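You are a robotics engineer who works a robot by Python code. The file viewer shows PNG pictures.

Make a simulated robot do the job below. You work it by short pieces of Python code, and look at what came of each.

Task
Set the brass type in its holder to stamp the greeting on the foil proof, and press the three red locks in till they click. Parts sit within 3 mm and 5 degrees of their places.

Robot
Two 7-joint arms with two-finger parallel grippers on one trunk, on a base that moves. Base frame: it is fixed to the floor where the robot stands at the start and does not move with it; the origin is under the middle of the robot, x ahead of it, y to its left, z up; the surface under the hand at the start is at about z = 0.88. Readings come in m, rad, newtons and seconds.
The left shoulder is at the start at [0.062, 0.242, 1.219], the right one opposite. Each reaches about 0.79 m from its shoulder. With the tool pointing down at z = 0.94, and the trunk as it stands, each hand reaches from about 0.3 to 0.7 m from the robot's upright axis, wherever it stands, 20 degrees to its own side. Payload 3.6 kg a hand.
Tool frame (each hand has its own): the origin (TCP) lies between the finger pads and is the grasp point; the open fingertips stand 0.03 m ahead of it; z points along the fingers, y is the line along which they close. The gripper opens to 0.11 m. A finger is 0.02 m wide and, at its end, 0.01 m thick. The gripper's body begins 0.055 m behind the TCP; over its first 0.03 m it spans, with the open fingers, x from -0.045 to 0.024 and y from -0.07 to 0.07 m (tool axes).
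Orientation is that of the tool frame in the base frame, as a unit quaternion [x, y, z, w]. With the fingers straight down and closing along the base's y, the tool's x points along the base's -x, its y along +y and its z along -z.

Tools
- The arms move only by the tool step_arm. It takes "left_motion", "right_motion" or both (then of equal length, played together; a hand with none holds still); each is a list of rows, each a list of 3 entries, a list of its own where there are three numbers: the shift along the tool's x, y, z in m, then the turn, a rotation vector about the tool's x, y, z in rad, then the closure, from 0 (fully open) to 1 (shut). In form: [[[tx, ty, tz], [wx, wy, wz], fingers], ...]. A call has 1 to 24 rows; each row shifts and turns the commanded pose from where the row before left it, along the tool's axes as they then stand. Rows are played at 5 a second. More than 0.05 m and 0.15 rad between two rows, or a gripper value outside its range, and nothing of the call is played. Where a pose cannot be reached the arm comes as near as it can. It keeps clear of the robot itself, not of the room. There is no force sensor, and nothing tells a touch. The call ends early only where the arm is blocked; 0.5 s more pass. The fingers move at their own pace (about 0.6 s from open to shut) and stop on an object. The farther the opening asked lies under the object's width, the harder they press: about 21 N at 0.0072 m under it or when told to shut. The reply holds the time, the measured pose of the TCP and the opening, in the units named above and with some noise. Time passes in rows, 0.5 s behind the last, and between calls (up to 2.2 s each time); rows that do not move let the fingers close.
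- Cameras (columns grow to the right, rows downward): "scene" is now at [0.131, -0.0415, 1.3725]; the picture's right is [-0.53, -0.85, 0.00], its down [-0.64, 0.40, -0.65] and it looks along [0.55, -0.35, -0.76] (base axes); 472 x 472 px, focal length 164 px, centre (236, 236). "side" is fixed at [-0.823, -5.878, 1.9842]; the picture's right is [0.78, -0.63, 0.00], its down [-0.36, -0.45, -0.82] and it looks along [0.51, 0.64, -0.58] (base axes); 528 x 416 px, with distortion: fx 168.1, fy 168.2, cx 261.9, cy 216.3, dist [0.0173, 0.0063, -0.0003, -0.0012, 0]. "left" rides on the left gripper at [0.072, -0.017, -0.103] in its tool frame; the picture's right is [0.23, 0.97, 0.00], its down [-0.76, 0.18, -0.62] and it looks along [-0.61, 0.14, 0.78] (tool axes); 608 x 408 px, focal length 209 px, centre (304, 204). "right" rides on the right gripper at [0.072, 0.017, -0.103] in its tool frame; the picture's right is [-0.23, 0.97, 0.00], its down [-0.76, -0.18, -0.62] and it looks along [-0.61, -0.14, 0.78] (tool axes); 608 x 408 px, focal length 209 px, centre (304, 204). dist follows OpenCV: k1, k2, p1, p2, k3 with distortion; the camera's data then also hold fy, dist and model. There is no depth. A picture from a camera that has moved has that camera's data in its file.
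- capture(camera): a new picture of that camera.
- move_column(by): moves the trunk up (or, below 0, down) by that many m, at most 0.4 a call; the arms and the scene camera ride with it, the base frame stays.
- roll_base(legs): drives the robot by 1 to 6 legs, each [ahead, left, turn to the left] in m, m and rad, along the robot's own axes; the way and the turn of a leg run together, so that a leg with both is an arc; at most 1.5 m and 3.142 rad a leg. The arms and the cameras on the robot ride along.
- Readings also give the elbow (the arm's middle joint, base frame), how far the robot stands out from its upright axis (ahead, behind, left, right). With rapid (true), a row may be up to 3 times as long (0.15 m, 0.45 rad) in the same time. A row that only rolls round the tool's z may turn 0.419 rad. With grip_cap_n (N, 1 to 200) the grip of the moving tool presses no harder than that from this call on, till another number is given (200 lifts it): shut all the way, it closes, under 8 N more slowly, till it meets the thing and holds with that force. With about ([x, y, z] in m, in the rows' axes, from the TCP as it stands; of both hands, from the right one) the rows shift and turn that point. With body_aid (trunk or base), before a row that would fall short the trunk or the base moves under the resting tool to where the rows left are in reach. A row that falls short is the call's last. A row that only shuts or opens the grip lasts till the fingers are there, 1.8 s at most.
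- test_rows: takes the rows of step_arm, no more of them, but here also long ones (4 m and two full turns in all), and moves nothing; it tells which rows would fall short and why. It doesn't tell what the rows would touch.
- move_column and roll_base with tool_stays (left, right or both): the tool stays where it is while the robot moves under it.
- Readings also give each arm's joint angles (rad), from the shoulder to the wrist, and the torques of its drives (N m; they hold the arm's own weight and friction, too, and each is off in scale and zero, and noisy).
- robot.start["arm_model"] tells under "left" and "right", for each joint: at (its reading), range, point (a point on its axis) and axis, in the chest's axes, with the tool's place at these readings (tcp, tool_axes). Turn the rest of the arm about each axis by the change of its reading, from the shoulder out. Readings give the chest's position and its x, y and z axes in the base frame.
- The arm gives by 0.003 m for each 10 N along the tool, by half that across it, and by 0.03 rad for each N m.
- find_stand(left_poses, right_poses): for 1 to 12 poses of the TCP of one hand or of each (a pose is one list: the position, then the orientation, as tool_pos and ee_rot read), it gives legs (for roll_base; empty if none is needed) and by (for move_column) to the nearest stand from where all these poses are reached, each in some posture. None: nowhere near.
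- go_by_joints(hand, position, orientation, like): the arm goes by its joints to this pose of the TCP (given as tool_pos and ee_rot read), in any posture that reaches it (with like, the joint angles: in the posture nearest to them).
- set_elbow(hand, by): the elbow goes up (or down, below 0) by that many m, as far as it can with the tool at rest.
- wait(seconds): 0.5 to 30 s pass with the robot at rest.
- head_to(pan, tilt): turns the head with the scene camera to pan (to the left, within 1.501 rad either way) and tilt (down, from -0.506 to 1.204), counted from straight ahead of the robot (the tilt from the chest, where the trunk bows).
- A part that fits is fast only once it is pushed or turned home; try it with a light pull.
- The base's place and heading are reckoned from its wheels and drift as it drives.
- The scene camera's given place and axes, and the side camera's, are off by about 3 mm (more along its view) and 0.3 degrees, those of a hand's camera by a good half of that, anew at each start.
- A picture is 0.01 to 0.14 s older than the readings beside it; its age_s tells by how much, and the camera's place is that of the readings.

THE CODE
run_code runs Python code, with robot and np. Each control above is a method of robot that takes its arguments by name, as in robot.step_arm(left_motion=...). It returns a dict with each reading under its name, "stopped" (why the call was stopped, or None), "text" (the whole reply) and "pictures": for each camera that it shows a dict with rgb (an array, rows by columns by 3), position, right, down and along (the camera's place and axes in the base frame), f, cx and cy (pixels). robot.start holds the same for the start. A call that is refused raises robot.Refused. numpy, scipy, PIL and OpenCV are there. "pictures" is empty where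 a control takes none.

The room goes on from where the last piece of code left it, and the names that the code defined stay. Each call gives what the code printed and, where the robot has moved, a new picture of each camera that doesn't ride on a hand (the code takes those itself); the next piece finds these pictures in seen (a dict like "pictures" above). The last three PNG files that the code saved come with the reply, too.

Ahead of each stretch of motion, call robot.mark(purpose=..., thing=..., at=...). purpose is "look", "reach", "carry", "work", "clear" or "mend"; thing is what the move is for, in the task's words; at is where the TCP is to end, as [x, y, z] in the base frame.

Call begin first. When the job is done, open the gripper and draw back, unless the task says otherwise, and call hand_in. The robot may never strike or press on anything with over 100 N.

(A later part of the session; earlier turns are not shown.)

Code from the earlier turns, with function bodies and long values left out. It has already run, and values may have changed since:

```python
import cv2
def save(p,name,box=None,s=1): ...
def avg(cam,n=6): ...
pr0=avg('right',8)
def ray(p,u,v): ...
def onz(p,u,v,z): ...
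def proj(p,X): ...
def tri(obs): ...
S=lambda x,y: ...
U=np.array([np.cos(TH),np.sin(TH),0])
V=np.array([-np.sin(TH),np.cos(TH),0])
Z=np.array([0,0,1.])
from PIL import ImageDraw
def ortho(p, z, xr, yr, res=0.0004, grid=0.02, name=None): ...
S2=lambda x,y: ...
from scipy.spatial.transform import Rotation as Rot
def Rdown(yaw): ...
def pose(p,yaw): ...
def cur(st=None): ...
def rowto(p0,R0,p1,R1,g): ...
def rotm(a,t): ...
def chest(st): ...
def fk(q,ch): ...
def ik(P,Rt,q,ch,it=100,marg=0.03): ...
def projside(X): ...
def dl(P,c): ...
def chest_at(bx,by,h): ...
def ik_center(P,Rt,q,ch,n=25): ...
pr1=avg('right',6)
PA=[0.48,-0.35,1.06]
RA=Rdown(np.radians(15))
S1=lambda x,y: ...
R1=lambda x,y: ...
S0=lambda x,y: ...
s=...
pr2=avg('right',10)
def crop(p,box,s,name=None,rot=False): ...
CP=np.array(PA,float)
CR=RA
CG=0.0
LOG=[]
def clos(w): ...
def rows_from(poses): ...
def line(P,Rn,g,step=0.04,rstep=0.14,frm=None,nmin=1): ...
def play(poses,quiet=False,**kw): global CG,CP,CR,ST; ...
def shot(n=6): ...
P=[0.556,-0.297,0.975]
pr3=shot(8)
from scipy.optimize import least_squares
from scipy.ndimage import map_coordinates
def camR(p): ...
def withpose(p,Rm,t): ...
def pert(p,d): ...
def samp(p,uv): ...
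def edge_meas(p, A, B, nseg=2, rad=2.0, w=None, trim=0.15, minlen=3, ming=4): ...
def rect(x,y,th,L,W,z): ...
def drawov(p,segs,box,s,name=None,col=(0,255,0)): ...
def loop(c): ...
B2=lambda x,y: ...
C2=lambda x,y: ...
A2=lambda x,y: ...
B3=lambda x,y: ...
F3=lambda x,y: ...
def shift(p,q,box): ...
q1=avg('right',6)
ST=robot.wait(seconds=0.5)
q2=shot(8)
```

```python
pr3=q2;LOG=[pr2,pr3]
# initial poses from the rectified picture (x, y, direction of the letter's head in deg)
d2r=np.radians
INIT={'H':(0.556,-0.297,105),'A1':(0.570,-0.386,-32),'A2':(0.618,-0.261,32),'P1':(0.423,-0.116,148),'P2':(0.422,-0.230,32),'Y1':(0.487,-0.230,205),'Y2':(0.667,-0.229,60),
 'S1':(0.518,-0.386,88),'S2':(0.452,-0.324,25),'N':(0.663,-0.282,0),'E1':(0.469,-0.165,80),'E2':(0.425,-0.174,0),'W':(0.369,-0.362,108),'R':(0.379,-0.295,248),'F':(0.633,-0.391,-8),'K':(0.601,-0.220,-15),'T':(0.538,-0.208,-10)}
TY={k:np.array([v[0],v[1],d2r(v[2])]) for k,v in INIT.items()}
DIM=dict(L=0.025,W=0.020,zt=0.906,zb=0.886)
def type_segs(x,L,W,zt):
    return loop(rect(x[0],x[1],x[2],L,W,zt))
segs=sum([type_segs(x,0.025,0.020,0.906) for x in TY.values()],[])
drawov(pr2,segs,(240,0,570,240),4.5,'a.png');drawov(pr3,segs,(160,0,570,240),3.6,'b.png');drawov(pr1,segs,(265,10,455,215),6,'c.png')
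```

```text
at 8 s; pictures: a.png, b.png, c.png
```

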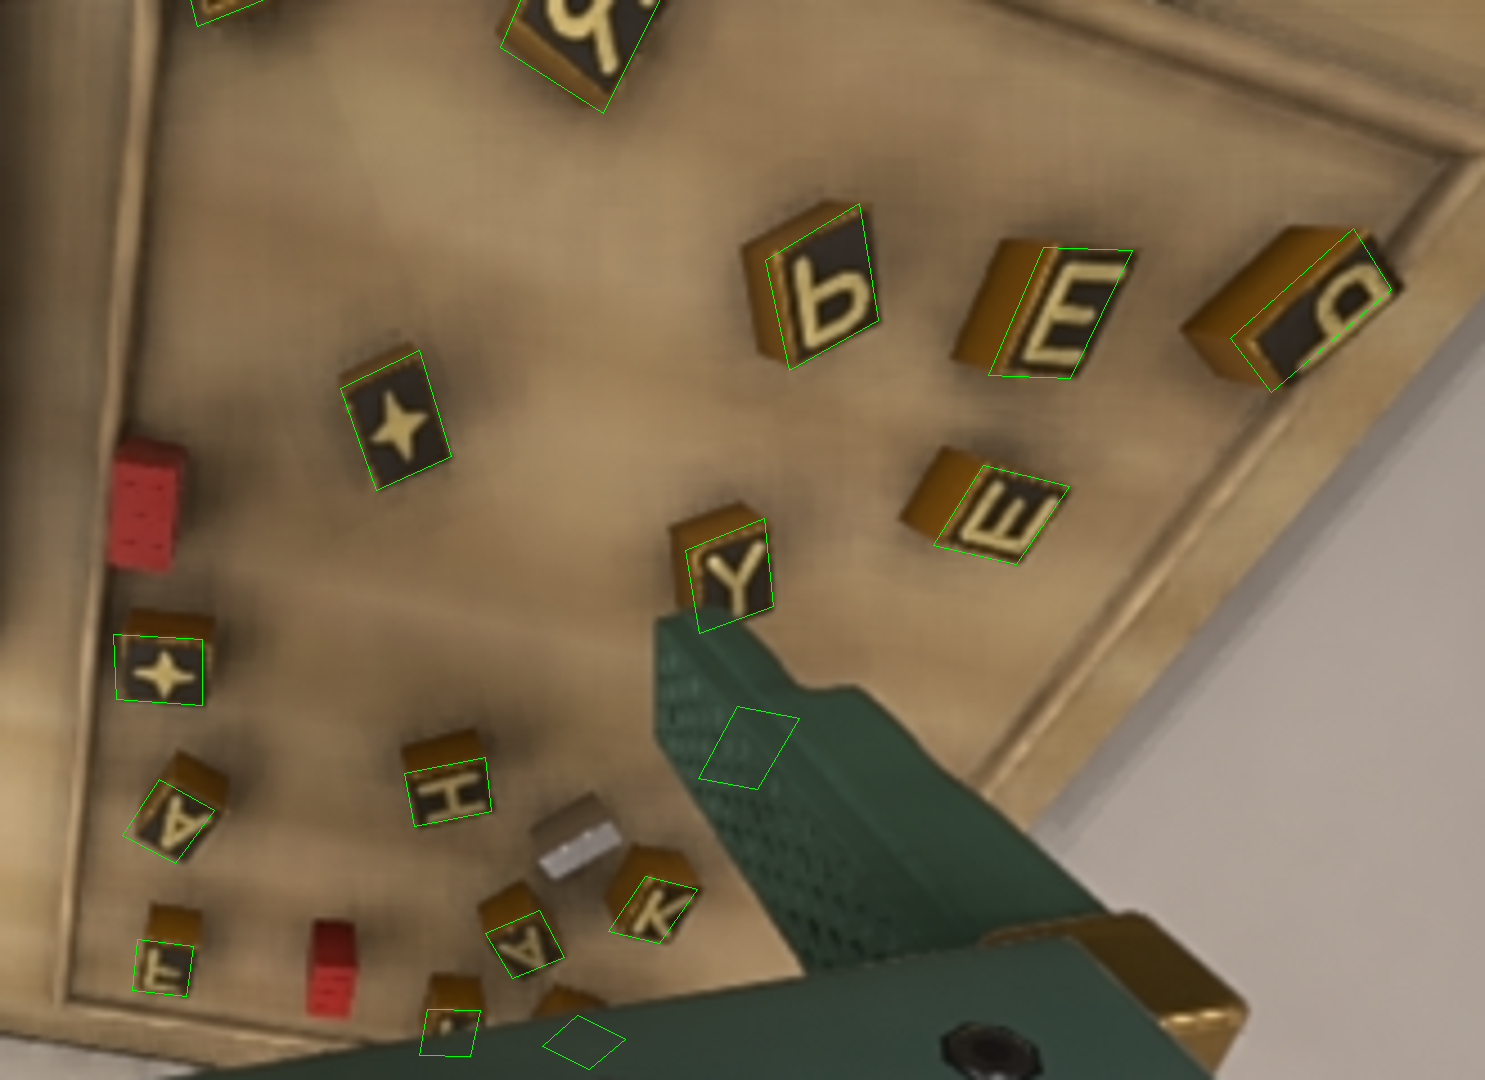

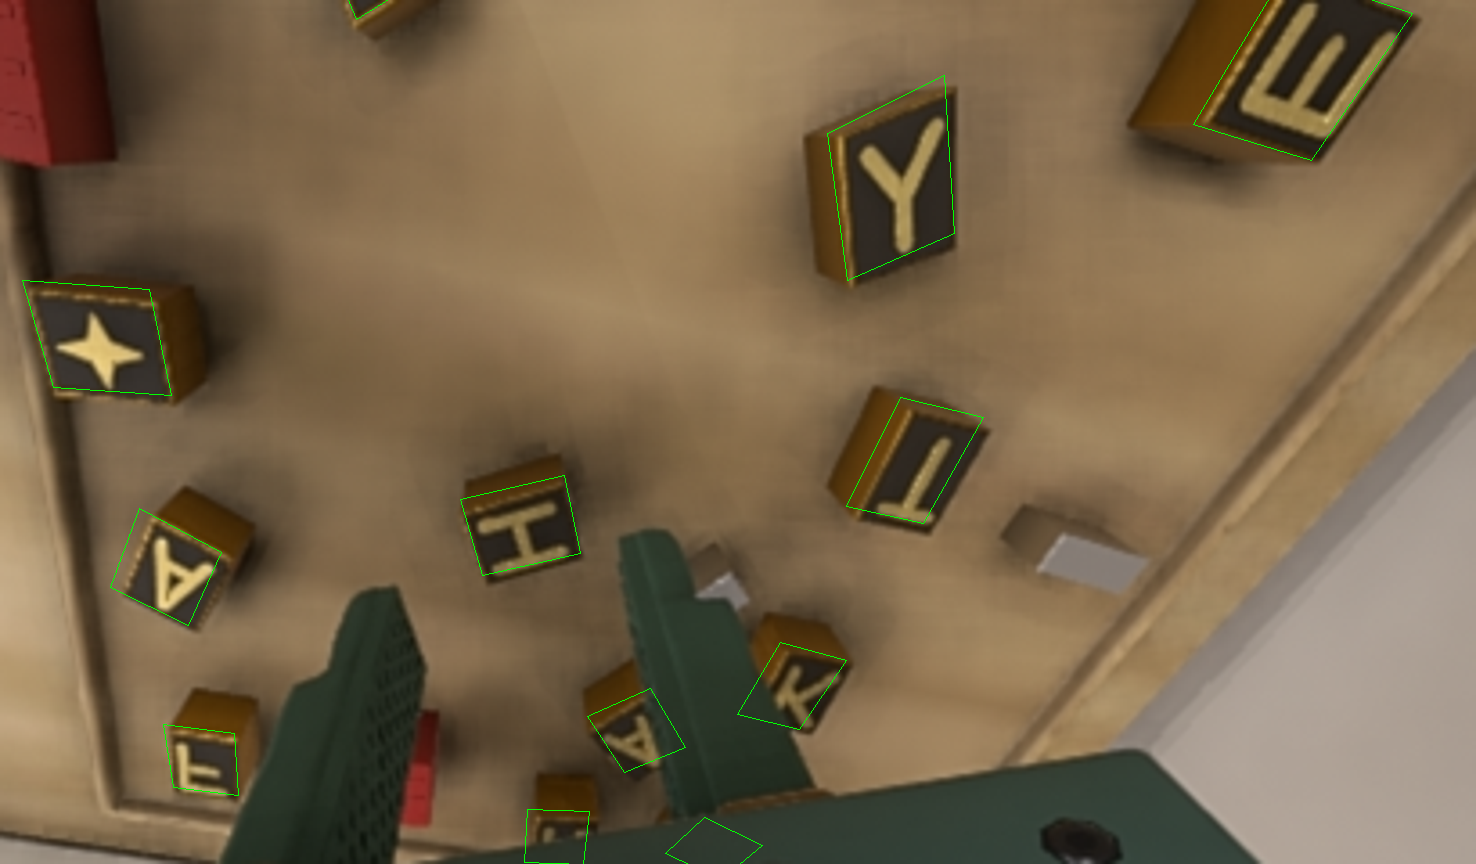

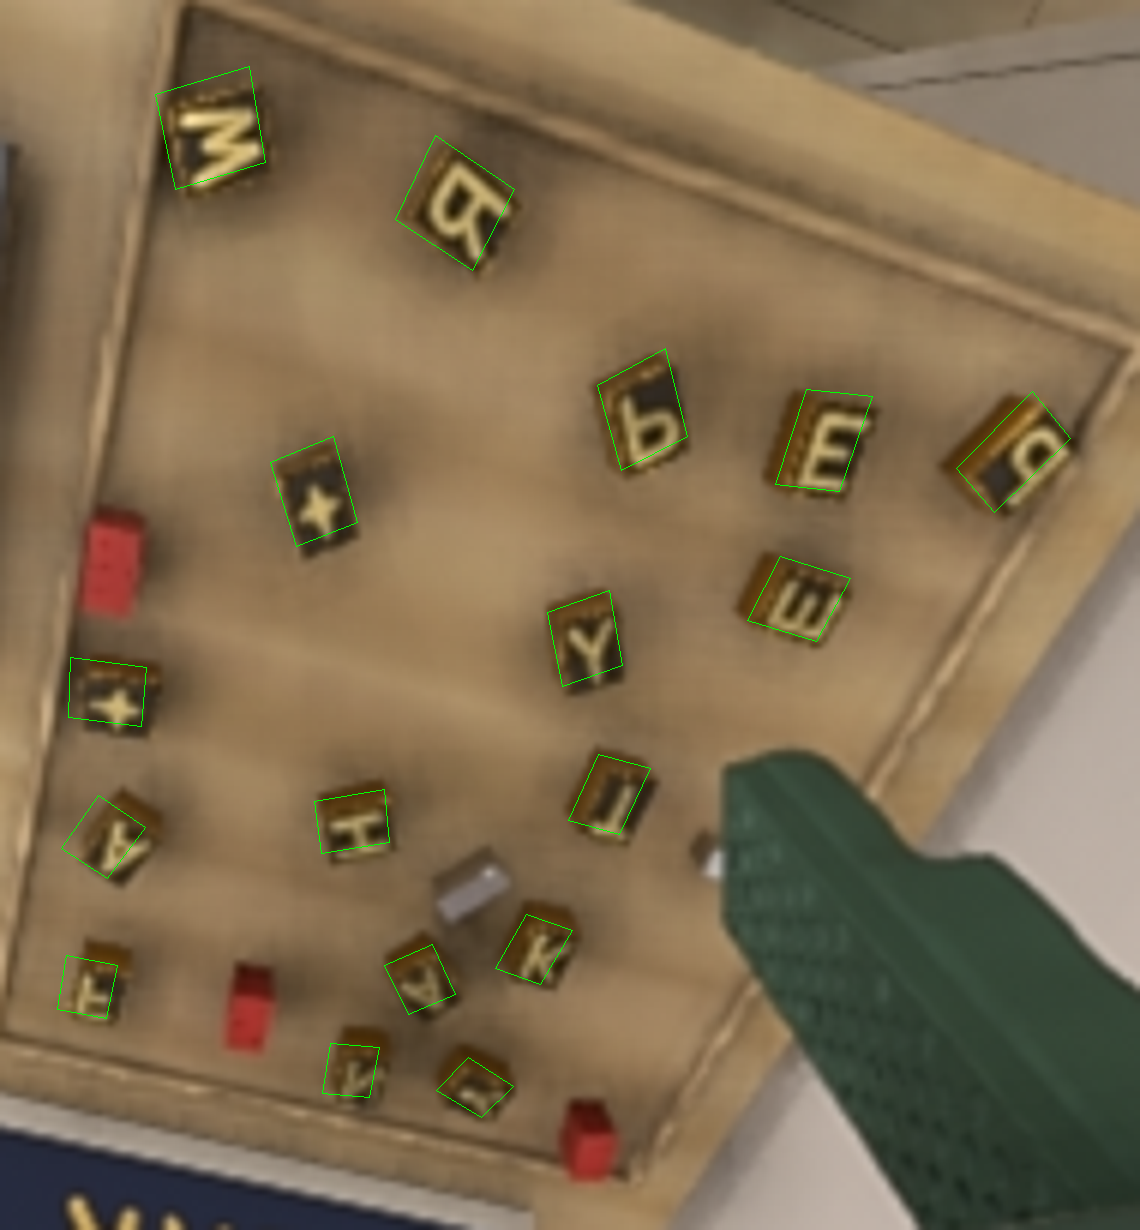

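```python
from scipy.optimize import minimize
def perim(L,W,n=8):
    t=np.linspace(-0.4,0.4,n)
    P=np.r_[np.c_[np.full(n,L/2),t*W],np.c_[t*L,np.full(n,W/2)],np.c_[np.full(n,-L/2),t*W],np.c_[t*L,np.full(n,-W/2)]]
    N=np.r_[np.tile([1,0],(n,1)),np.tile([0,1],(n,1)),np.tile([-1,0],(n,1)),np.tile([0,-1],(n,1))]
    return P,N
def coarse(p,x0,L,W,z,wcol=(1,0,0),rad=0.004,arad=8,use=(1,1,1,1),d=0.0008):
    P,N=perim(L,W);m=np.repeat(use,8).astype(bool);P=P[m];N=N[m]
    ch=(p['rgb']@np.array(wcol,float)).astype(np.float32);best=(-1e9,None)
    g=np.arange(-rad,rad+1e-9,0.0004);GX,GY=np.meshgrid(g,g,indexing='ij');G=np.c_[GX.ravel(),GY.ravel()]
    for a in np.arange(-arad,arad+0.1,2):
        th=x0[2]+d2r(a);M=np.array([[np.cos(th),-np.sin(th)],[np.sin(th),np.cos(th)]]);sc=0
        for sg in (1,-1):
            Q=(P+sg*d*N)@M.T+x0[:2];Q=G[:,None,:]+Q[None]
            uv=proj(p,np.concatenate([Q,np.full(Q.shape[:2]+(1,),z)],-1)).astype(np.float32)-0.5
            sc=sc+sg*cv2.remap(ch,uv[...,0],uv[...,1],cv2.INTER_LINEAR,borderMode=cv2.BORDER_REPLICATE)
        sc=np.clip(sc,-40,40).mean(1);i=sc.argmax()
        if sc[i]>best[0]: best=(sc[i],np.r_[x0[:2]+G[i],th])
    return best[1],best[0]
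def meas_loop(p,c,wcol,rad=1.2,use=None,nseg=2,**kw):
    # c CCW from above; wcol: colour that rises going outward
    out=[];cen=proj(p,c.mean(0))
    for i,(A,B) in enumerate(loop(c)):
        if use is not None and not use[i]: continue
        a,b=proj(p,np.array([A,B]));n=np.array([-(b-a)[1],(b-a)[0]]);sg=np.sign(n@((a+b)/2-cen))
        for m in edge_meas(p,A,B,nseg,rad,None if wcol is None else sg*np.array(wcol,float),**kw): out.append((i,)+m)
    return out
def res_loop(p,c,ms):
    if not ms: return np.zeros(0)
    i=np.array([m[0] for m in ms]);t=np.array([m[1] for m in ms])[:,None]
    X=c[i]*(1-t)+c[(i+1)%len(c)]*t
    return ((proj(p,X)-np.array([m[2] for m in ms]))*np.array([m[3] for m in ms])).sum(1)
def fit_face(p,x0,L,W,z,wcol=(1,0,0),free=False,use=None,co=True,**kw):
    x=coarse(p,np.array(x0),L,W,z,wcol,use=use or (1,1,1,1),**kw)[0] if co else np.array(x0)
    v=np.r_[x,L,W]
    for it in range(3):
        ms=meas_loop(p,rect(*v,z),wcol,use=use)
        f=lambda u:np.r_[res_loop(p,rect(*u,z),ms),(u[3:]-[L,W])*(100 if free else 1e5),(u[:3]-x)*[10,10,0.1]]
        r=least_squares(f,v,loss='soft_l1',f_scale=0.3,x_scale=[1e-3,1e-3,0.05,1e-3,1e-3]);v=r.x
    return v,len(ms),np.sqrt(np.mean(r.fun[:len(ms)]**2))
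VIS={0:['H','A1','A2','P1','P2','S1','S2','E1','E2','F','K'],1:['H','A1','S1','Y1','T','F']}
FIT={}
for i,ks in VIS.items():
    for k in ks:
        v,n,e=fit_face(LOG[i],TY[k],0.0232,0.0185,0.907,free=True);FIT[i,k]=v
        print(i,k,v[:2],round(np.degrees(v[2]),1),np.round(v[3:]*1e3,1),n,round(e,2))
drawov(pr3,sum([loop(rect(*FIT[1,k],0.907)) for k in VIS[1]],[]),(160,0,470,240),4.6,'b.png')
drawov(pr2,sum([loop(rect(*FIT[0,k],0.907)) for k in VIS[0]],[]),(240,0,570,240),4.5,'a.png')
```

```text
0 H [ 0.5573 -0.296 ] 108.5 [24.6 20.1] 8 0.02
0 A1 [ 0.5706 -0.3821] -33.6 [24.  18.4] 8 0.07
0 A2 [ 0.6198 -0.2599] 41.1 [24.1 19.1] 8 0.21
0 P1 [ 0.4232 -0.1123] 148.3 [24.  19.5] 8 0.1
0 P2 [ 0.4217 -0.2284] 28.2 [23.9 18.6] 8 0.06
0 S1 [ 0.5188 -0.3838] 86.3 [23.1 18.3] 8 0.21
0 S2 [ 0.4525 -0.3234] 24.7 [24.  18.6] 8 0.06
0 E1 [ 0.4693 -0.1637] 79.3 [24.5 18.3] 8 0.03
0 E2 [ 0.4247 -0.1719] -1.0 [23.7 18.5] 8 0.1
0 F [ 0.6333 -0.3895] -10.3 [24.7 19.6] 8 0.12
0 K [ 0.6013 -0.2172] -9.7 [24.5 19. ] 8 0.11
1 H [ 0.5584 -0.2961] 108.6 [24.5 19. ] 8 0.04
1 A1 [ 0.5722 -0.3836] -33.0 [24.  18.1] 8 0.03
1 S1 [ 0.5197 -0.3853] 85.7 [23.3 18.2] 8 0.06
1 Y1 [ 0.4891 -0.2279] 201.8 [23.2 19. ] 6 0.03
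1 T [ 0.5415 -0.2053] -10.1 [23.2 18.8] 6 0.02
1 F [ 0.6357 -0.3907] -11.1 [24.5 19.3] 7 0.05
at 8 s; pictures: b.png, a.png
```

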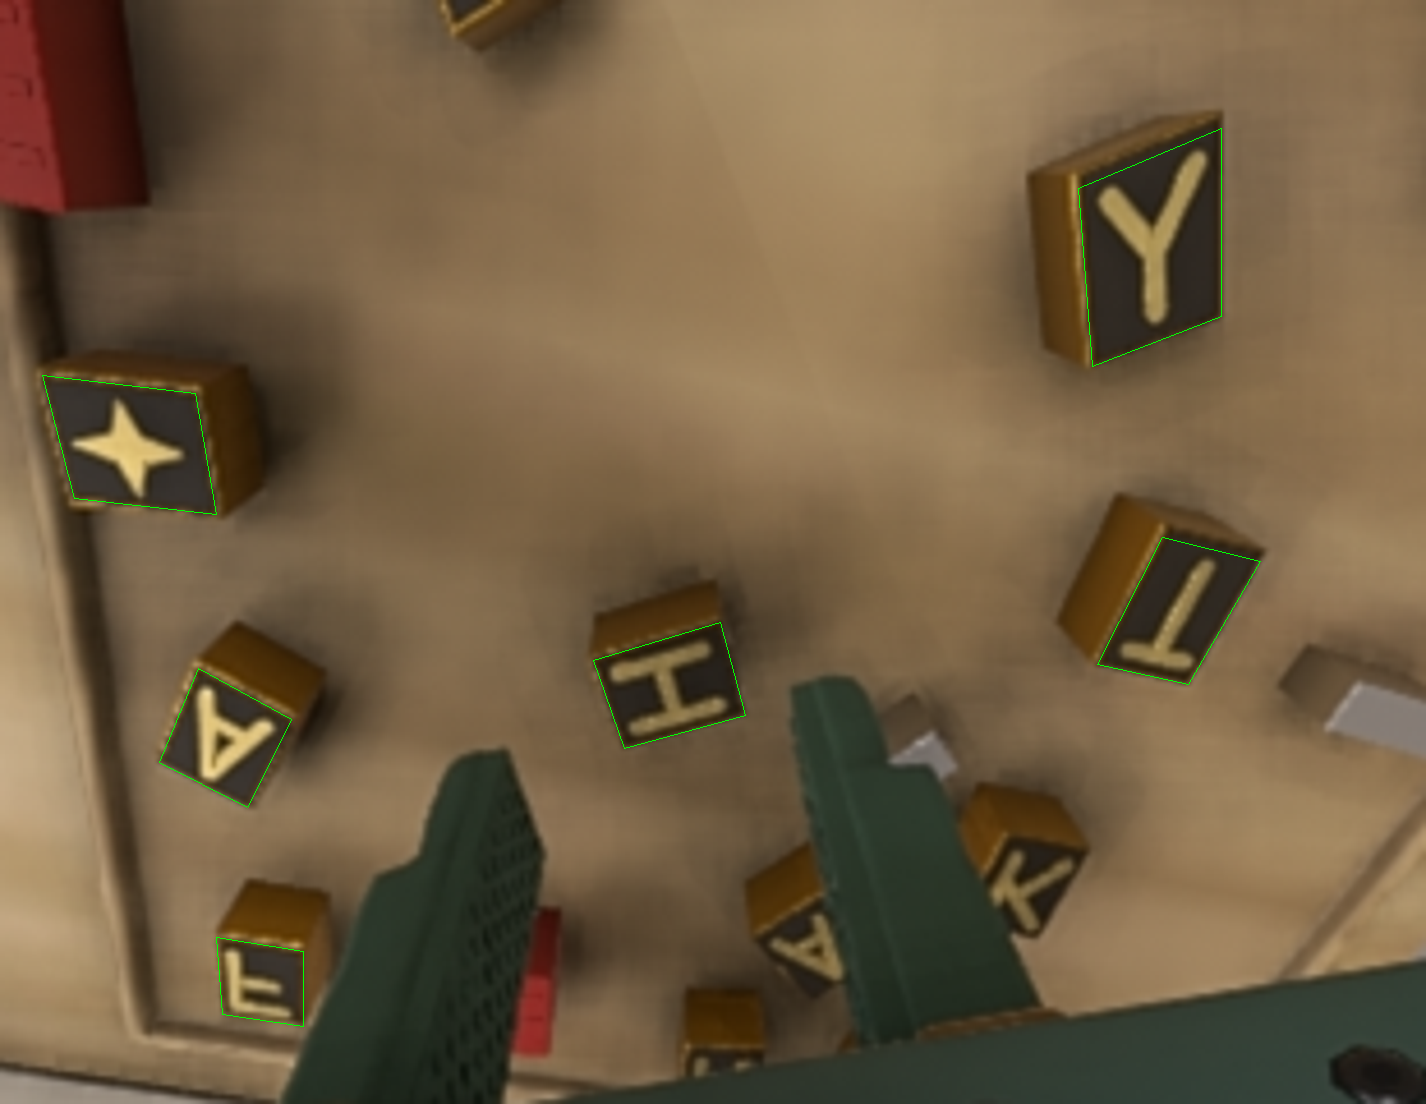

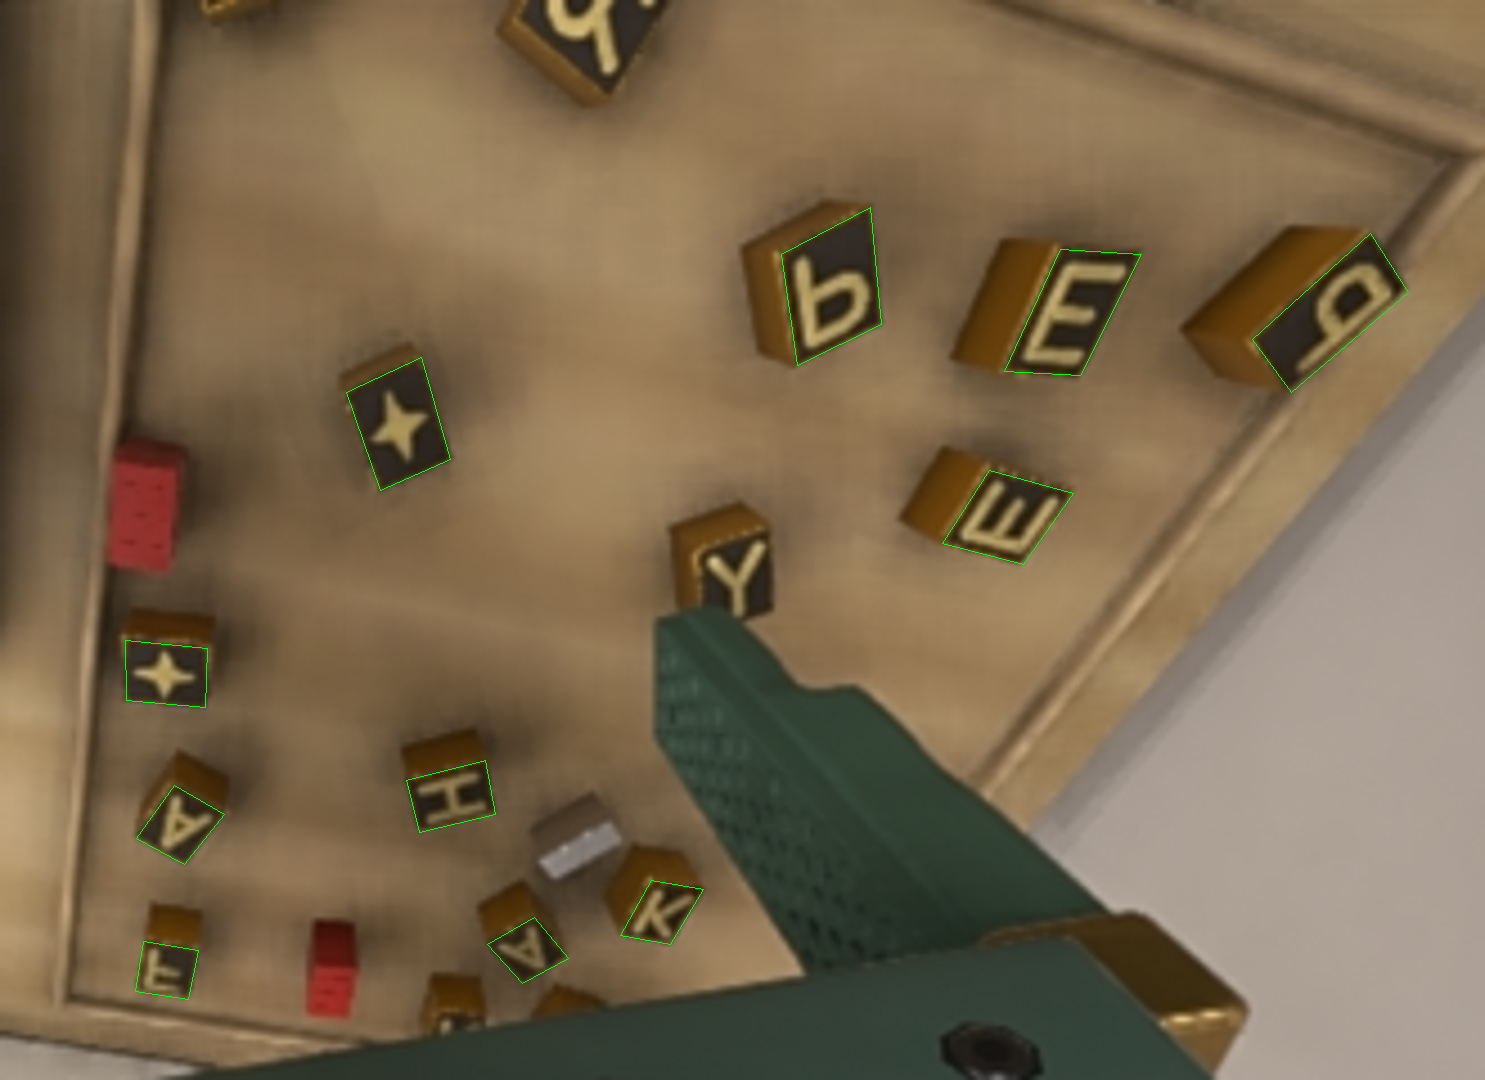

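```python
# holder: x,y (centre of middle groove), yaw, top z, floor z, GL (along V), GW (along U), pitch, outer near, far, left, right
HP=np.array([0.441,-0.501,d2r(-10.7),0.904,0.898,0.116,0.026,0.046,0.077,0.077,0.074,0.074])
def hpt(h,u,v,z):
    e=np.array([np.cos(h[2]),np.sin(h[2]),0]);f=np.array([-np.sin(h[2]),np.cos(h[2]),0]);return np.array([h[0],h[1],0])+u*e+v*f+z*Z
def hloops(h):
    D={}
    for j,s in enumerate([1,0,-1]):
        c=hpt(h,s*h[7],0,0);D['g%d'%j]=rect(c[0],c[1],h[2],h[6],h[5],h[3]);D['f%d'%j]=rect(c[0],c[1],h[2],h[6],h[5],h[4])
    D['o']=np.array([hpt(h,h[9],-h[11],h[3]),hpt(h,h[9],h[10],h[3]),hpt(h,-h[8],h[10],h[3]),hpt(h,-h[8],-h[11],h[3])])
    return D
for n,xy in dict(FLo=(1259,1052),FRo=(387,877),g0FL=(1170,945),g0FR=(453,800),g0NR=(397,630),g0NL=(1170,795),g1FL=(1163,670),g1FR=(355,488),g1NR=(280,260),g1NL=(1158,480),g2FL=(1150,318),g2FR=(222,75),g2NL=(1147,68)).items():
    X=onz(*A2(*xy),0.906);print(n,X,round(X@U,4),round(X@V,4))
for n,xy in dict(NLo=(534,68),NRo=(336,0),FLo=(510,253),FRo=(356,211)).items():
    X=onz(pr1,xy[0]/2,xy[1]/2,0.906);print(n,X,round(X@U,4),round(X@V,4))
crop(pr2,(195,155,255,215),14,'a.png');crop(pr2,(370,120,440,200),12,'b.png');crop(pr3,(245,135,365,215),10,'c.png')
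```

```text
FLo [ 0.5216 -0.4452  0.906 ] 0.5952 -0.3406
FRo [ 0.494  -0.5892  0.906 ] 0.5948 -0.4873
g0FL [ 0.5018 -0.4572  0.906 ] 0.578 -0.356
g0FR [ 0.4808 -0.5711  0.906 ] 0.5784 -0.4719
g0NR [ 0.4553 -0.5664  0.906 ] 0.5526 -0.472
g0NL [ 0.4763 -0.4514  0.906 ] 0.5519 -0.3551
g1FL [ 0.4574 -0.4482  0.906 ] 0.5327 -0.3555
g1FR [ 0.4364 -0.5621  0.906 ] 0.5332 -0.4713
g1NR [ 0.4099 -0.5572  0.906 ] 0.5062 -0.4714
g1NL [ 0.4318 -0.443   0.906 ] 0.5066 -0.3552
g2FL [ 0.4126 -0.4397  0.906 ] 0.4871 -0.3554
g2FR [ 0.3911 -0.5534  0.906 ] 0.4871 -0.4711
g2NL [ 0.3868 -0.434   0.906 ] 0.4607 -0.3547
NLo [ 0.3766 -0.4145  0.906 ] 0.447 -0.3374
NRo [ 0.3502 -0.5593  0.906 ] 0.448 -0.4846
FLo [ 0.525 -0.442  0.906] 0.5979 -0.3369
FRo [ 0.498  -0.5862  0.906 ] 0.5982 -0.4836
at 8 s; pictures: a.png, b.png, c.png
```

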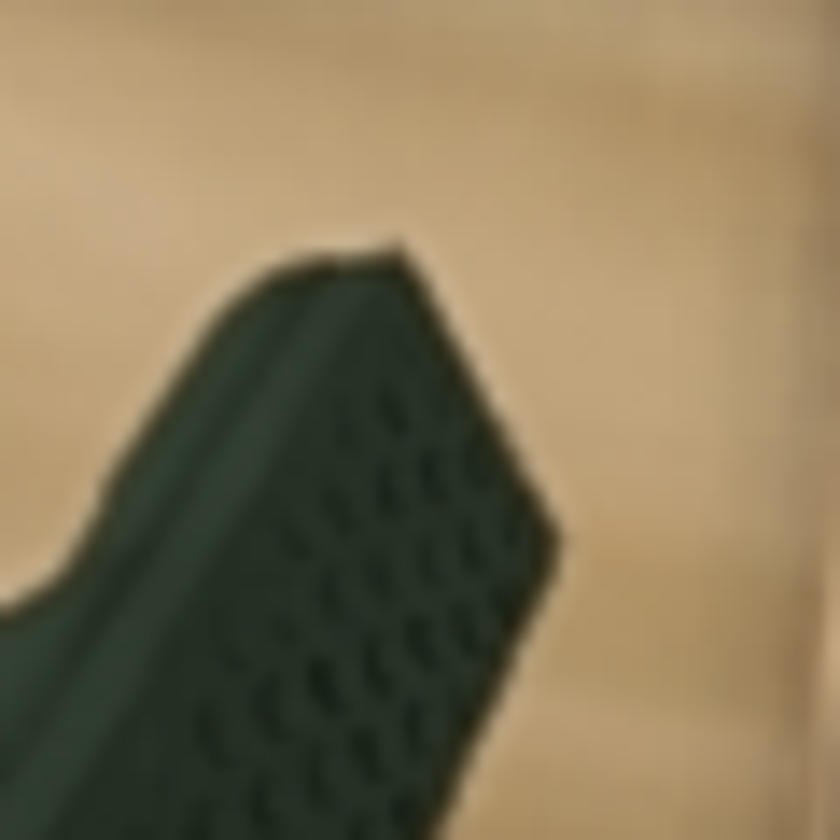

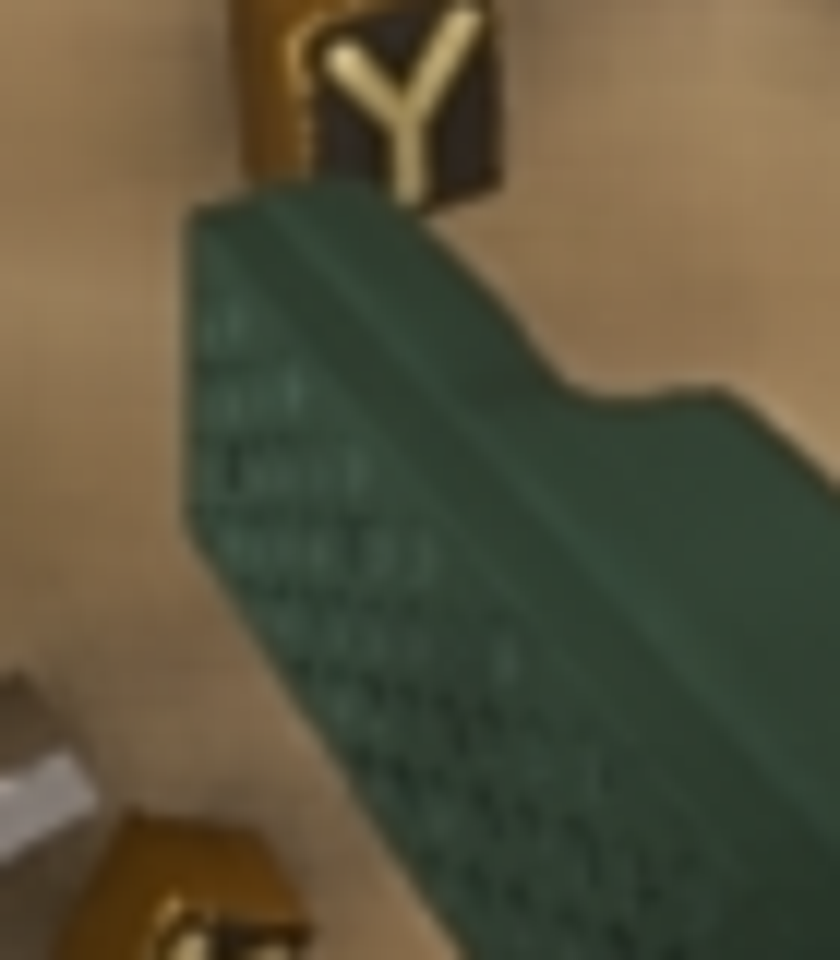

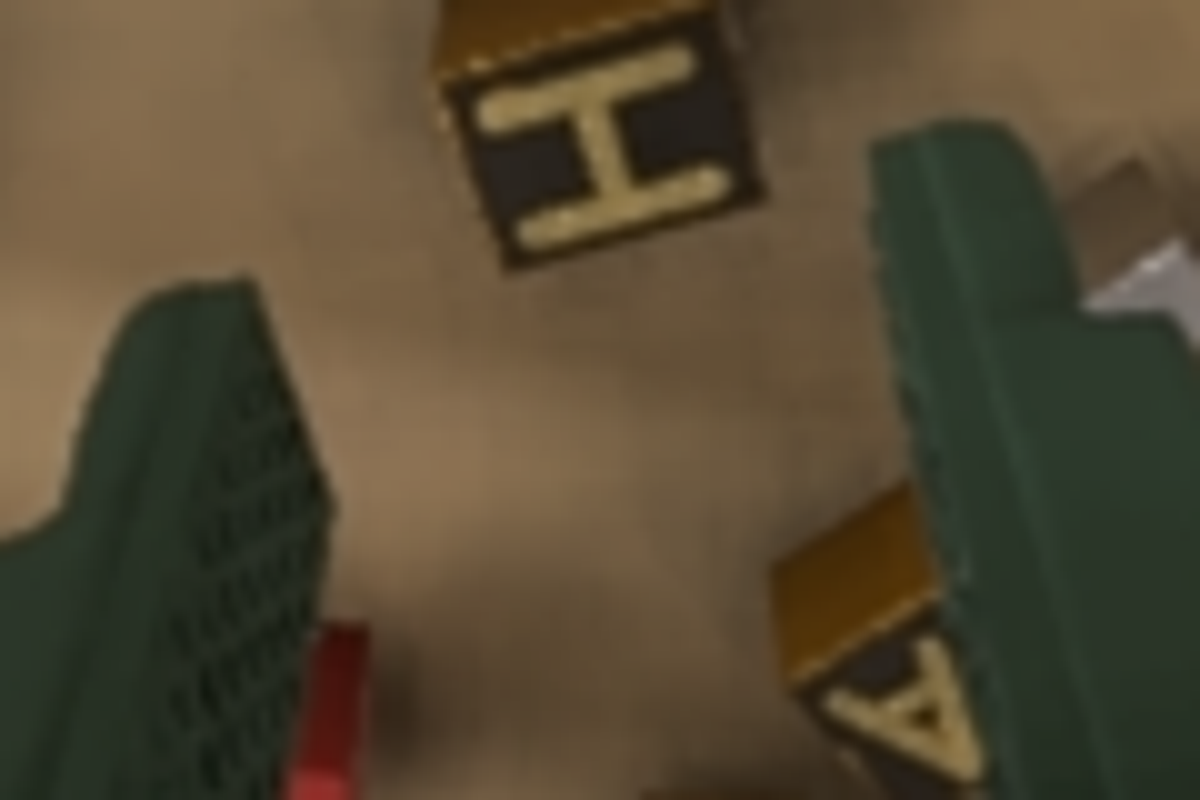

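```python
def mount_of(p,st):
    t,R=cur(st);return R.inv().apply(p['position']-t),Rot.from_matrix(R.inv().as_matrix()@camR(p))
ms_=[mount_of(pr0,robot.start)]+[mount_of(p,p['st']) for p in LOG]
MG_t=np.array([0.0722,0.0169,-0.1035]);MG_R=Rot.concatenate([m[1] for m in ms_]).mean()
print(np.mean([m[0] for m in ms_],0),MG_R.as_matrix().T)
TC=withpose(pr2,MG_R.as_matrix(),MG_t)
FO=[(0.1098,1,-1,223.7,172.0),(0.1098,-1,-1,235.4,193.6),(0.1098,1,1,385.5,137.6),(0.1098,-1,1,385.4,163.75),(0.0407,1,-1,270.0,162.2),(0.0407,-1,-1,278.7,186.0),(0.0407,1,1,331.9,149.7)]
def fres(v):
    c=pert(TC,v[:6]);a,zt,off=v[6:9]
    r=[(proj(c,[sx*a,sy*(w/2+off),zt])-[u,vv])/0.3 for w,sx,sy,u,vv in FO]
    return np.r_[np.ravel(r),v[:3]/0.0017,v[3:6]/0.003,(a-0.01)/0.001,(zt-0.03)/0.002,off/0.0005]
r=least_squares(fres,np.r_[np.zeros(6),0.01,0.03,0]);print(r.x*1e3,r.fun)
print(np.sqrt(np.diag(np.linalg.inv(r.jac.T@r.jac)))*1e3)
for w,sx,sy,u,vv in FO: print(w,sx,sy,onz(TC,u,vv,0.03))
```

```text
[ 0.072   0.0173 -0.1038] [[-0.2279  0.9737 -0.0005]
 [-0.7628 -0.1788 -0.6214]
 [-0.6051 -0.1412  0.7835]]
[-2.4918 -0.3966  1.3125  0.5524 -0.7648 -2.0807  9.6472 28.1835  0.9661] [ 0.6224  1.2236  0.04    0.8916  0.4189 -0.1614 -0.2451  1.4948  0.4344  0.7094 -0.5415 -2.2245 -0.7363 -1.7868 -1.4658 -0.2333  0.772   0.1841 -0.2549 -0.6936 -0.3528
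 -0.9083  1.9321]
[0.4809 0.4375 1.3195 2.5113 2.8934 1.7842 0.0978 1.3413 0.1877]
0.1098 1 -1 [ 0.0113 -0.0572  0.03  ]
0.1098 -1 -1 [-0.0085 -0.0571  0.03  ]
0.1098 1 1 [0.0107 0.0571 0.03  ]
0.1098 -1 1 [-0.0087  0.0571  0.03  ]
0.0407 1 -1 [ 0.0111 -0.0219  0.03  ]
0.0407 -1 -1 [-0.0094 -0.022   0.03  ]
0.0407 1 1 [0.0104 0.0219 0.03  ]
at 8 s; pictures: none, as the robot has not moved
```

```python
MD=r.x[:6].copy();FING=r.x[6:9].copy()
def tool_est(p):
    t,R=cur(p['st']);Rc=Rot.from_matrix(camR(p))*MG_R.inv();tc=p['position']-Rc.apply(MG_t)
    return (t+tc)/2,Rot.concatenate([R,Rc]).mean()
def cam_from(p,t,R,md=None):
    md=MD if md is None else md
    return withpose(p,(R*Rot.from_rotvec(md[3:6])*MG_R).as_matrix(),t+R.apply(MG_t+md[:3]))
def tool_of(p,d=None):
    t,R=p['te'];d=p.get('d',np.zeros(6)) if d is None else d
    return t+d[:3],Rot.from_rotvec(d[3:6])*R
def cam_of(p,d=None,md=None): return cam_from(p,*tool_of(p,d),md)
for p in LOG: p['te']=tool_est(p)
c0=0.5194*U-0.4134*V
HP=np.array([c0[0],c0[1],d2r(-10.6),0.906,0.900,0.116,0.0262,0.0455,0.075,0.075,0.0733,0.0733])
G=dict(zt=0.909,zb=0.888,Ld=0.0238,Wd=0.0186,L=0.025,W=0.020)
OBS=[] # (view, kind, key, measurements)
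def vis_sides(p,c):
    return [float((p['position']-(A+B)/2)@np.cross(B-A,Z))/np.linalg.norm(B-A)/np.linalg.norm(p['position']-A) for A,B in loop(c)]
for (i,k),v in FIT.items():
    p=LOG[i];OBS.append((i,'face',k,meas_loop(p,rect(*v,0.907),(1,0,0))))
    X=[onz(cam_of(p),*proj(p,[v[0],v[1],0.907]),G['zt'])];TY[k]=np.r_[X[0][:2],v[2]]
    # foot edges
    best=None
    for zb in np.arange(0.880,0.894,0.001):
        c=rect(*v[:3],0.025,0.020,zb);use=[s>0.25 for s in vis_sides(p,c)]
        m=meas_loop(p,c,(0,0.3,1),rad=0.8,use=use);sc=sum(x[4] for x in m)
        if best is None or sc>best[0]: best=(sc,zb,m)
    OBS.append((i,'foot',k,best[2]))
def holder_obs(i,p,h,rad=1.5,use={}):
    out=[];D=hloops(h)
    for k in ['o','g0','g1','g2']:
        c=D[k];vs=vis_sides(p,c)
        if k=='o': u=[s<-0.02 for s in vs];m=meas_loop(p,c,(1,0.5,0),rad=rad,use=[a and b for a,b in zip(u,use.get(k,[1]*4))],nseg=6,trim=0.05,ming=15)
        else:
            ok=use.get(k,[1]*4);m=[]
            # wall seen (dark) inside, or the bright floor
            m+=meas_loop(p,c,(1,1,1),rad=rad,use=[s<-0.25 and o for s,o in zip(vs,ok)],nseg=4,trim=0.12,ming=15)
            m+=meas_loop(p,c,(-1,-1,-1),rad=rad,use=[s>0.05 and o for s,o in zip(vs,ok)],nseg=4,trim=0.12,ming=15)
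            out.append((i,'hold','f'+k[1],meas_loop(p,D['f'+k[1]],(-1,-1,-1),rad=rad,use=[s<-0.25 and o for s,o in zip(vs,ok)],nseg=4,trim=0.15,ming=15)))
        out.append((i,'hold',k,m))
    return out
OBS+=holder_obs(0,pr2,HP)
print([(o[0],o[1],o[2],len(o[3])) for o in OBS if o[1]=='hold'])
D=hloops(HP)
drawov(pr2,sum([loop(c) for c in D.values()],[]),(50,0,250,160),6,'a.png')
drawov(pr3,sum([loop(c) for c in D.values()],[]),(0,0,160,120),6,'b.png')
```

```text
[(0, 'hold', 'o', 10), (0, 'hold', 'f0', 4), (0, 'hold', 'g0', 15), (0, 'hold', 'f1', 0), (0, 'hold', 'g1', 12), (0, 'hold', 'f2', 0), (0, 'hold', 'g2', 4)]
at 8 s; pictures: a.png, b.png
```

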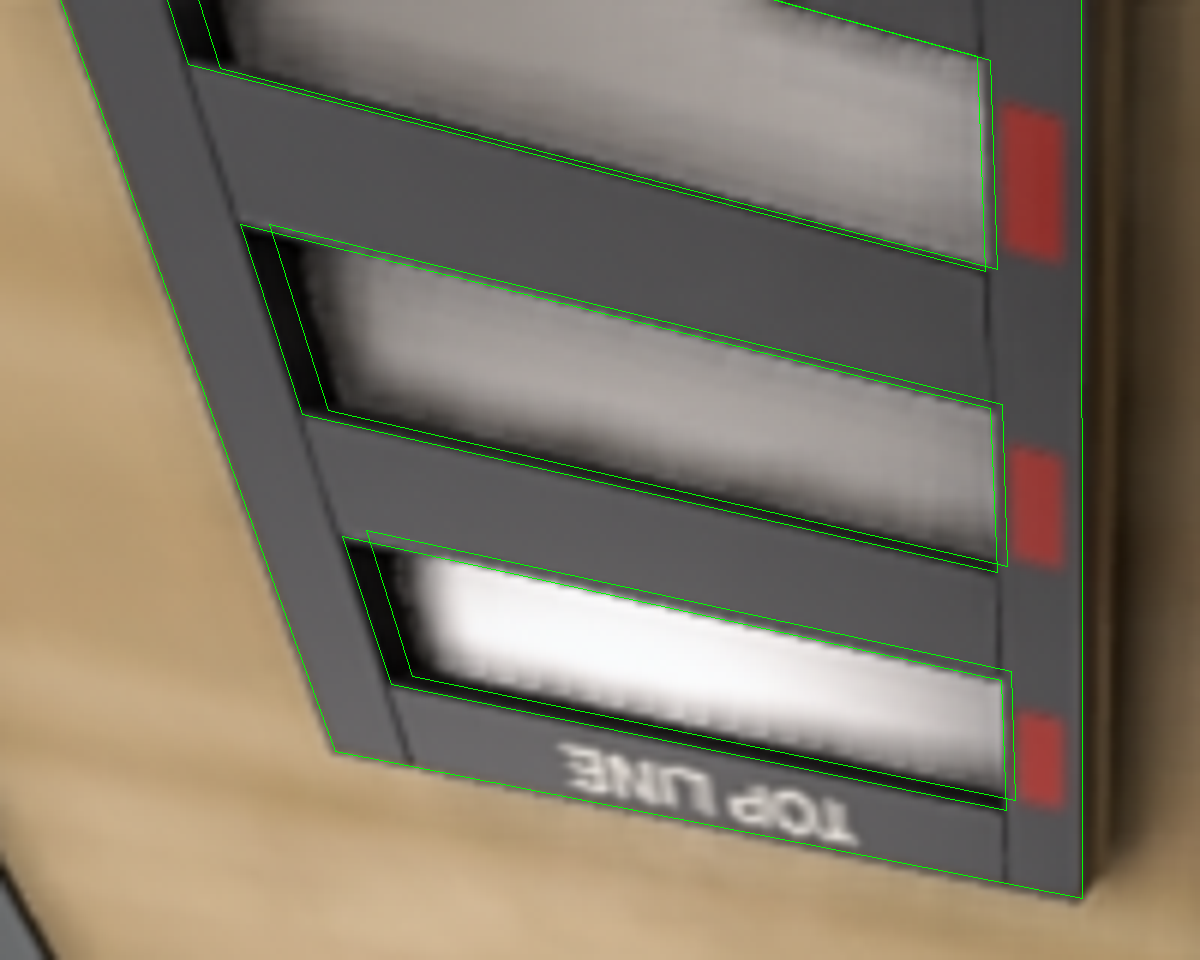

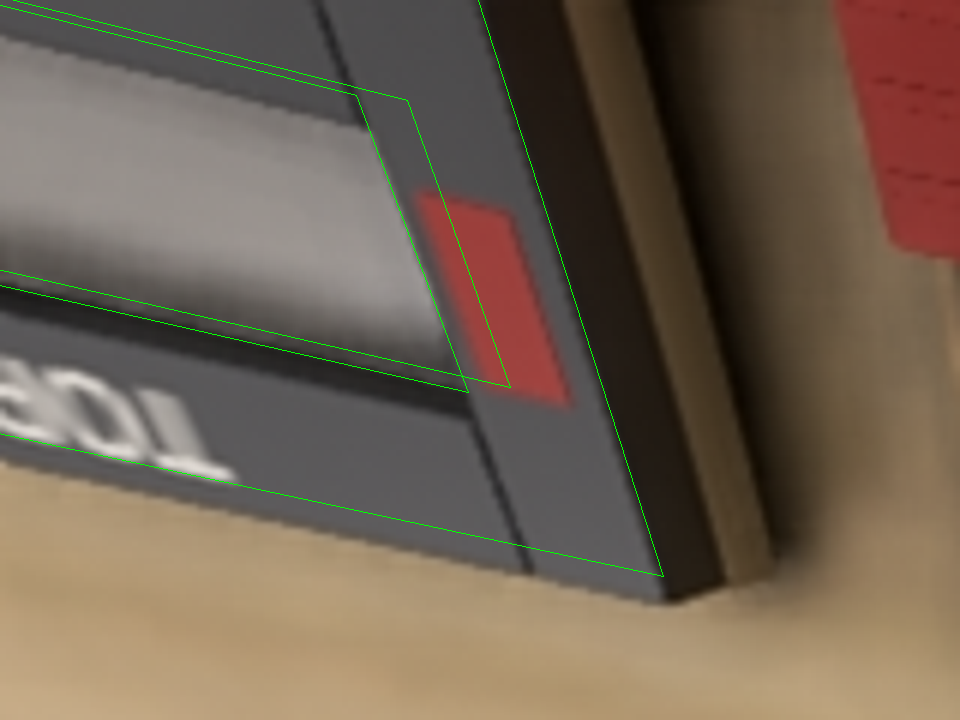

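```python
HP[4]=0.896
OBS=[o for o in OBS if o[1]!='hold']+holder_obs(0,pr2,HP,rad=1.8)
h3=HP.copy();h3[:2]+=0.0033*U[:2]
OBS+=holder_obs(1,pr3,h3,rad=2.0,use={'g1':[0]*4,'g2':[0]*4})
print([(o[0],o[1],o[2],len(o[3])) for o in OBS if o[1]=='hold'])
GK=['zt','zb','Ld','Wd','L','W']
def model_loop(kind,key,TYv,Gv,h,HL):
    if kind=='face': return rect(*TYv[key],Gv['Ld'],Gv['Wd'],Gv['zt'])
    if kind=='foot': return rect(*TYv[key],Gv['L'],Gv['W'],Gv['zb'])
    return HL[key]
def BA(sp=0.0007,sr=0.003,verbose=True):
    global HP,MD,FING
    keys=sorted({o[2] for o in OBS if o[1] in('face','foot')});vs=sorted({o[0] for o in OBS})
    x0=np.r_[MD,FING,[G[k] for k in GK],HP,np.concatenate([TY[k] for k in keys]),np.concatenate([LOG[i].get('d',np.zeros(6)) for i in vs])]
    def unpack(x):
        n=27+3*len(keys)
        return x[:9],dict(zip(GK,x[9:15])),x[15:27],dict(zip(keys,x[27:n].reshape(-1,3))),dict(zip(vs,x[n:].reshape(-1,6)))
    def f(x,parts=False):
        m,Gv,h,TYv,dv=unpack(x);HL=hloops(h);cams={i:cam_of(LOG[i],dv[i],m[:6]) for i in vs}
        R_=[res_loop(cams[i],model_loop(kind,key,TYv,Gv,h,HL),ms)/(0.15 if kind=='hold' and key[0]!='f' else 0.3) for i,kind,key,ms in OBS]
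        if parts: return R_
        pri=[np.r_[dv[i][:3]/sp,dv[i][3:]/sr] for i in vs]
        return np.concatenate(R_+pri+[fres(m),(h[3:]-HP0[3:])/0.01,(x[27:27+3*len(keys)]-x0[27:27+3*len(keys)])/0.1])
    r=least_squares(f,x0,loss='soft_l1',f_scale=2.0,x_scale=1e-3,max_nfev=25)
    m,Gv,h,TYv,dv=unpack(r.x);MD=m[:6];FING=m[6:9];G.update(Gv);HP=h;TY.update(TYv)
    for i in vs: LOG[i]['d']=dv[i]
    sd=np.sqrt(np.diag(np.linalg.pinv(r.jac.T@r.jac)))
    if verbose:
        print('mount',m*1e3,'+-',sd[:9]*1e3);print({k:round(v,4) for k,v in G.items()},sd[9:15]*1e3);print('holder',HP,np.degrees(HP[2]),sd[15:27]*1e3)
        for i in vs: print(i,dv[i]*1e3)
        R_=f(r.x,True);print('rms',{kind:round(float(np.sqrt(np.mean(np.concatenate([a for a,o in zip(R_,OBS) if o[1]==kind])**2))),2) for kind in ('face','foot','hold')})
HP0=HP.copy()
BA();BA(0.002,0.01)
print({k:np.round(np.r_[v[:2],np.degrees(v[2])],4) for k,v in TY.items()})
```

```text
[(0, 'hold', 'o', 10), (0, 'hold', 'f0', 5), (0, 'hold', 'g0', 15), (0, 'hold', 'f1', 4), (0, 'hold', 'g1', 12), (0, 'hold', 'f2', 0), (0, 'hold', 'g2', 4), (1, 'hold', 'o', 2), (1, 'hold', 'f0', 0), (1, 'hold', 'g0', 3), (1, 'hold', 'f1', 0), (1, 'hold', 'g1', 0), (1, 'hold', 'f2', 0), (1, 'hold', 'g2', 0)]
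mount [-2.7929 -0.2506  1.1431  1.4621  1.6233 -1.8861  9.6326 28.2559  0.996 ] +- [0.472  0.3784 1.4284 2.1176 2.4899 1.8664 0.1215 1.4629 0.2129]
{'zt': np.float64(0.9095), 'zb': np.float64(0.8875), 'Ld': np.float64(0.0236), 'Wd': np.float64(0.0183), 'L': np.float64(0.025), 'W': np.float64(0.0197)} [2.3572 2.5592 0.2253 0.1899 0.6222 0.4755]
holder [ 0.4382 -0.5036 -0.1879  0.905   0.8942  0.1174  0.0266  0.0456  0.0754  0.076   0.0727  0.0738] -10.76395647088608 [0.8374 1.6842 3.151  2.3903 2.4714 1.1028 0.2678 0.4201 9.9468 0.685  9.8682 0.7036]
0 [ 0.3139  0.1751  0.3579 -0.0195  0.845   1.3852]
1 [-0.3134 -0.1749 -0.3432 -1.7443  1.1255 -1.4643]
rms {'face': 0.82, 'foot': 0.28, 'hold': 0.5}
mount [-2.6521 -0.3014  1.2428  1.1613  0.5459 -1.9902  9.6363 28.283   0.994 ] +- [0.4973 0.4361 1.4467 2.4966 2.7907 1.9312 0.1215 1.4778 0.2124]
{'zt': np.float64(0.9105), 'zb': np.float64(0.8885), 'Ld': np.float64(0.0235), 'Wd': np.float64(0.0182), 'L': np.float64(0.0248), 'W': np.float64(0.0196)} [4.0536 4.4372 0.4371 0.3482 0.7418 0.567 ]
holder [ 0.4378 -0.5034 -0.1855  0.9068  0.8961  0.1171  0.0264  0.0454  0.0751  0.0756  0.0723  0.0737] -10.62810699008023 [1.97   3.6492 7.2289 4.1588 4.3357 2.236  0.5055 0.8488 9.9211 1.4094 9.8801 1.4132]
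0 [ 0.4937  0.212   0.6035 -3.1983  5.1512  2.3278]
1 [-0.4887 -0.2077 -0.6393 -9.3416  6.3147 -2.6336]
rms {'face': 0.79, 'foot': 0.31, 'hold': 0.52}
{'H': array([  0.5575,  -0.297 , 108.7485]), 'A1': array([  0.5712,  -0.3819, -32.7574]), 'A2': array([ 0.6184, -0.2617, 41.3669]), 'P1': array([  0.4251,  -0.1179, 148.385 ]), 'P2': array([ 0.4242, -0.2314, 28.4778]), 'Y1': array([  0.4901,  -0.2313, 201.4976]), 'Y2': array([ 0.667, -0.229, 60.   ]), 'S1': array([ 0.5203, -0.3837, 86.2703]), 'S2': array([ 0.4549, -0.3245, 24.9616]), 'N': array([ 0.663, -0.282,  0.   ]), 'E1': array([ 0.4705, -0.1681, 79.4532]), 'E2': array([ 0.4268, -0.176 , -0.9918]), 'W': array([  0.369,  -0.362, 108.   ]), 'R': array([  0.379,  -0.295, 248.   ]), 'F': array([  0.6325,  -0.3886, -10.5309]), 'K': array([ 0.5999, -0.22  , -9.5697]), 'T': array([  0.5405,  -0.2093, -10.6035])}
at 8 s; pictures: none, as the robot has not moved
```

```python
BA(verbose=False)
drawov(cam_of(pr3),sum([loop(c) for c in hloops(HP).values()],[]),(0,0,160,120),5,'b.png')
def yaw_of(R):
    y=R.as_matrix()[:,1];return np.arctan2(-y[0],y[1])
t,R=tool_of(pr3);print(t,np.degrees(yaw_of(R)),TY['H'],G['zt'])
GD=0.0085
tgt=np.r_[TY['H'][:2],G['zt']-GD+FING[1]]
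P=CP+(tgt-t);Rn=Rot.from_euler('z',TY['H'][2]-np.pi/2-yaw_of(R))*CR
print(P,np.degrees(yaw_of(Rn)))
robot.mark(purpose='reach',thing='brass type H',at=list(P))
play([(P+[0,0,0.022],Rn,CG),(P+[0,0,0.006],Rn,CG),(P,Rn,CG),(P,Rn,CG),(P,Rn,clos(0.017))])
p=shot(8);p['te']=tool_est(p);print(p['te'][0]);crop(p,(220,90,420,270),6,'a.png')
```

```text
[ 0.556  -0.2983  0.9755] 14.851781965589286 [ 0.5585 -0.2965  1.8973] 0.9095157570433052
[ 0.5585 -0.2952  0.9287] 18.85729808773294
t 9.3 stop None cmd [ 0.5585 -0.2952  0.9287] err mm [ 1.1 -0.9 -1.1] rot [-0.001  0.008  0.001] w 0.0246 q [ 1.06  1.28 -1.11  1.68  1.92 -1.74  0.9 ]
[ 0.5596 -0.2962  0.9272]
at 9 s; pictures: scene, side, b.png, a.png
```

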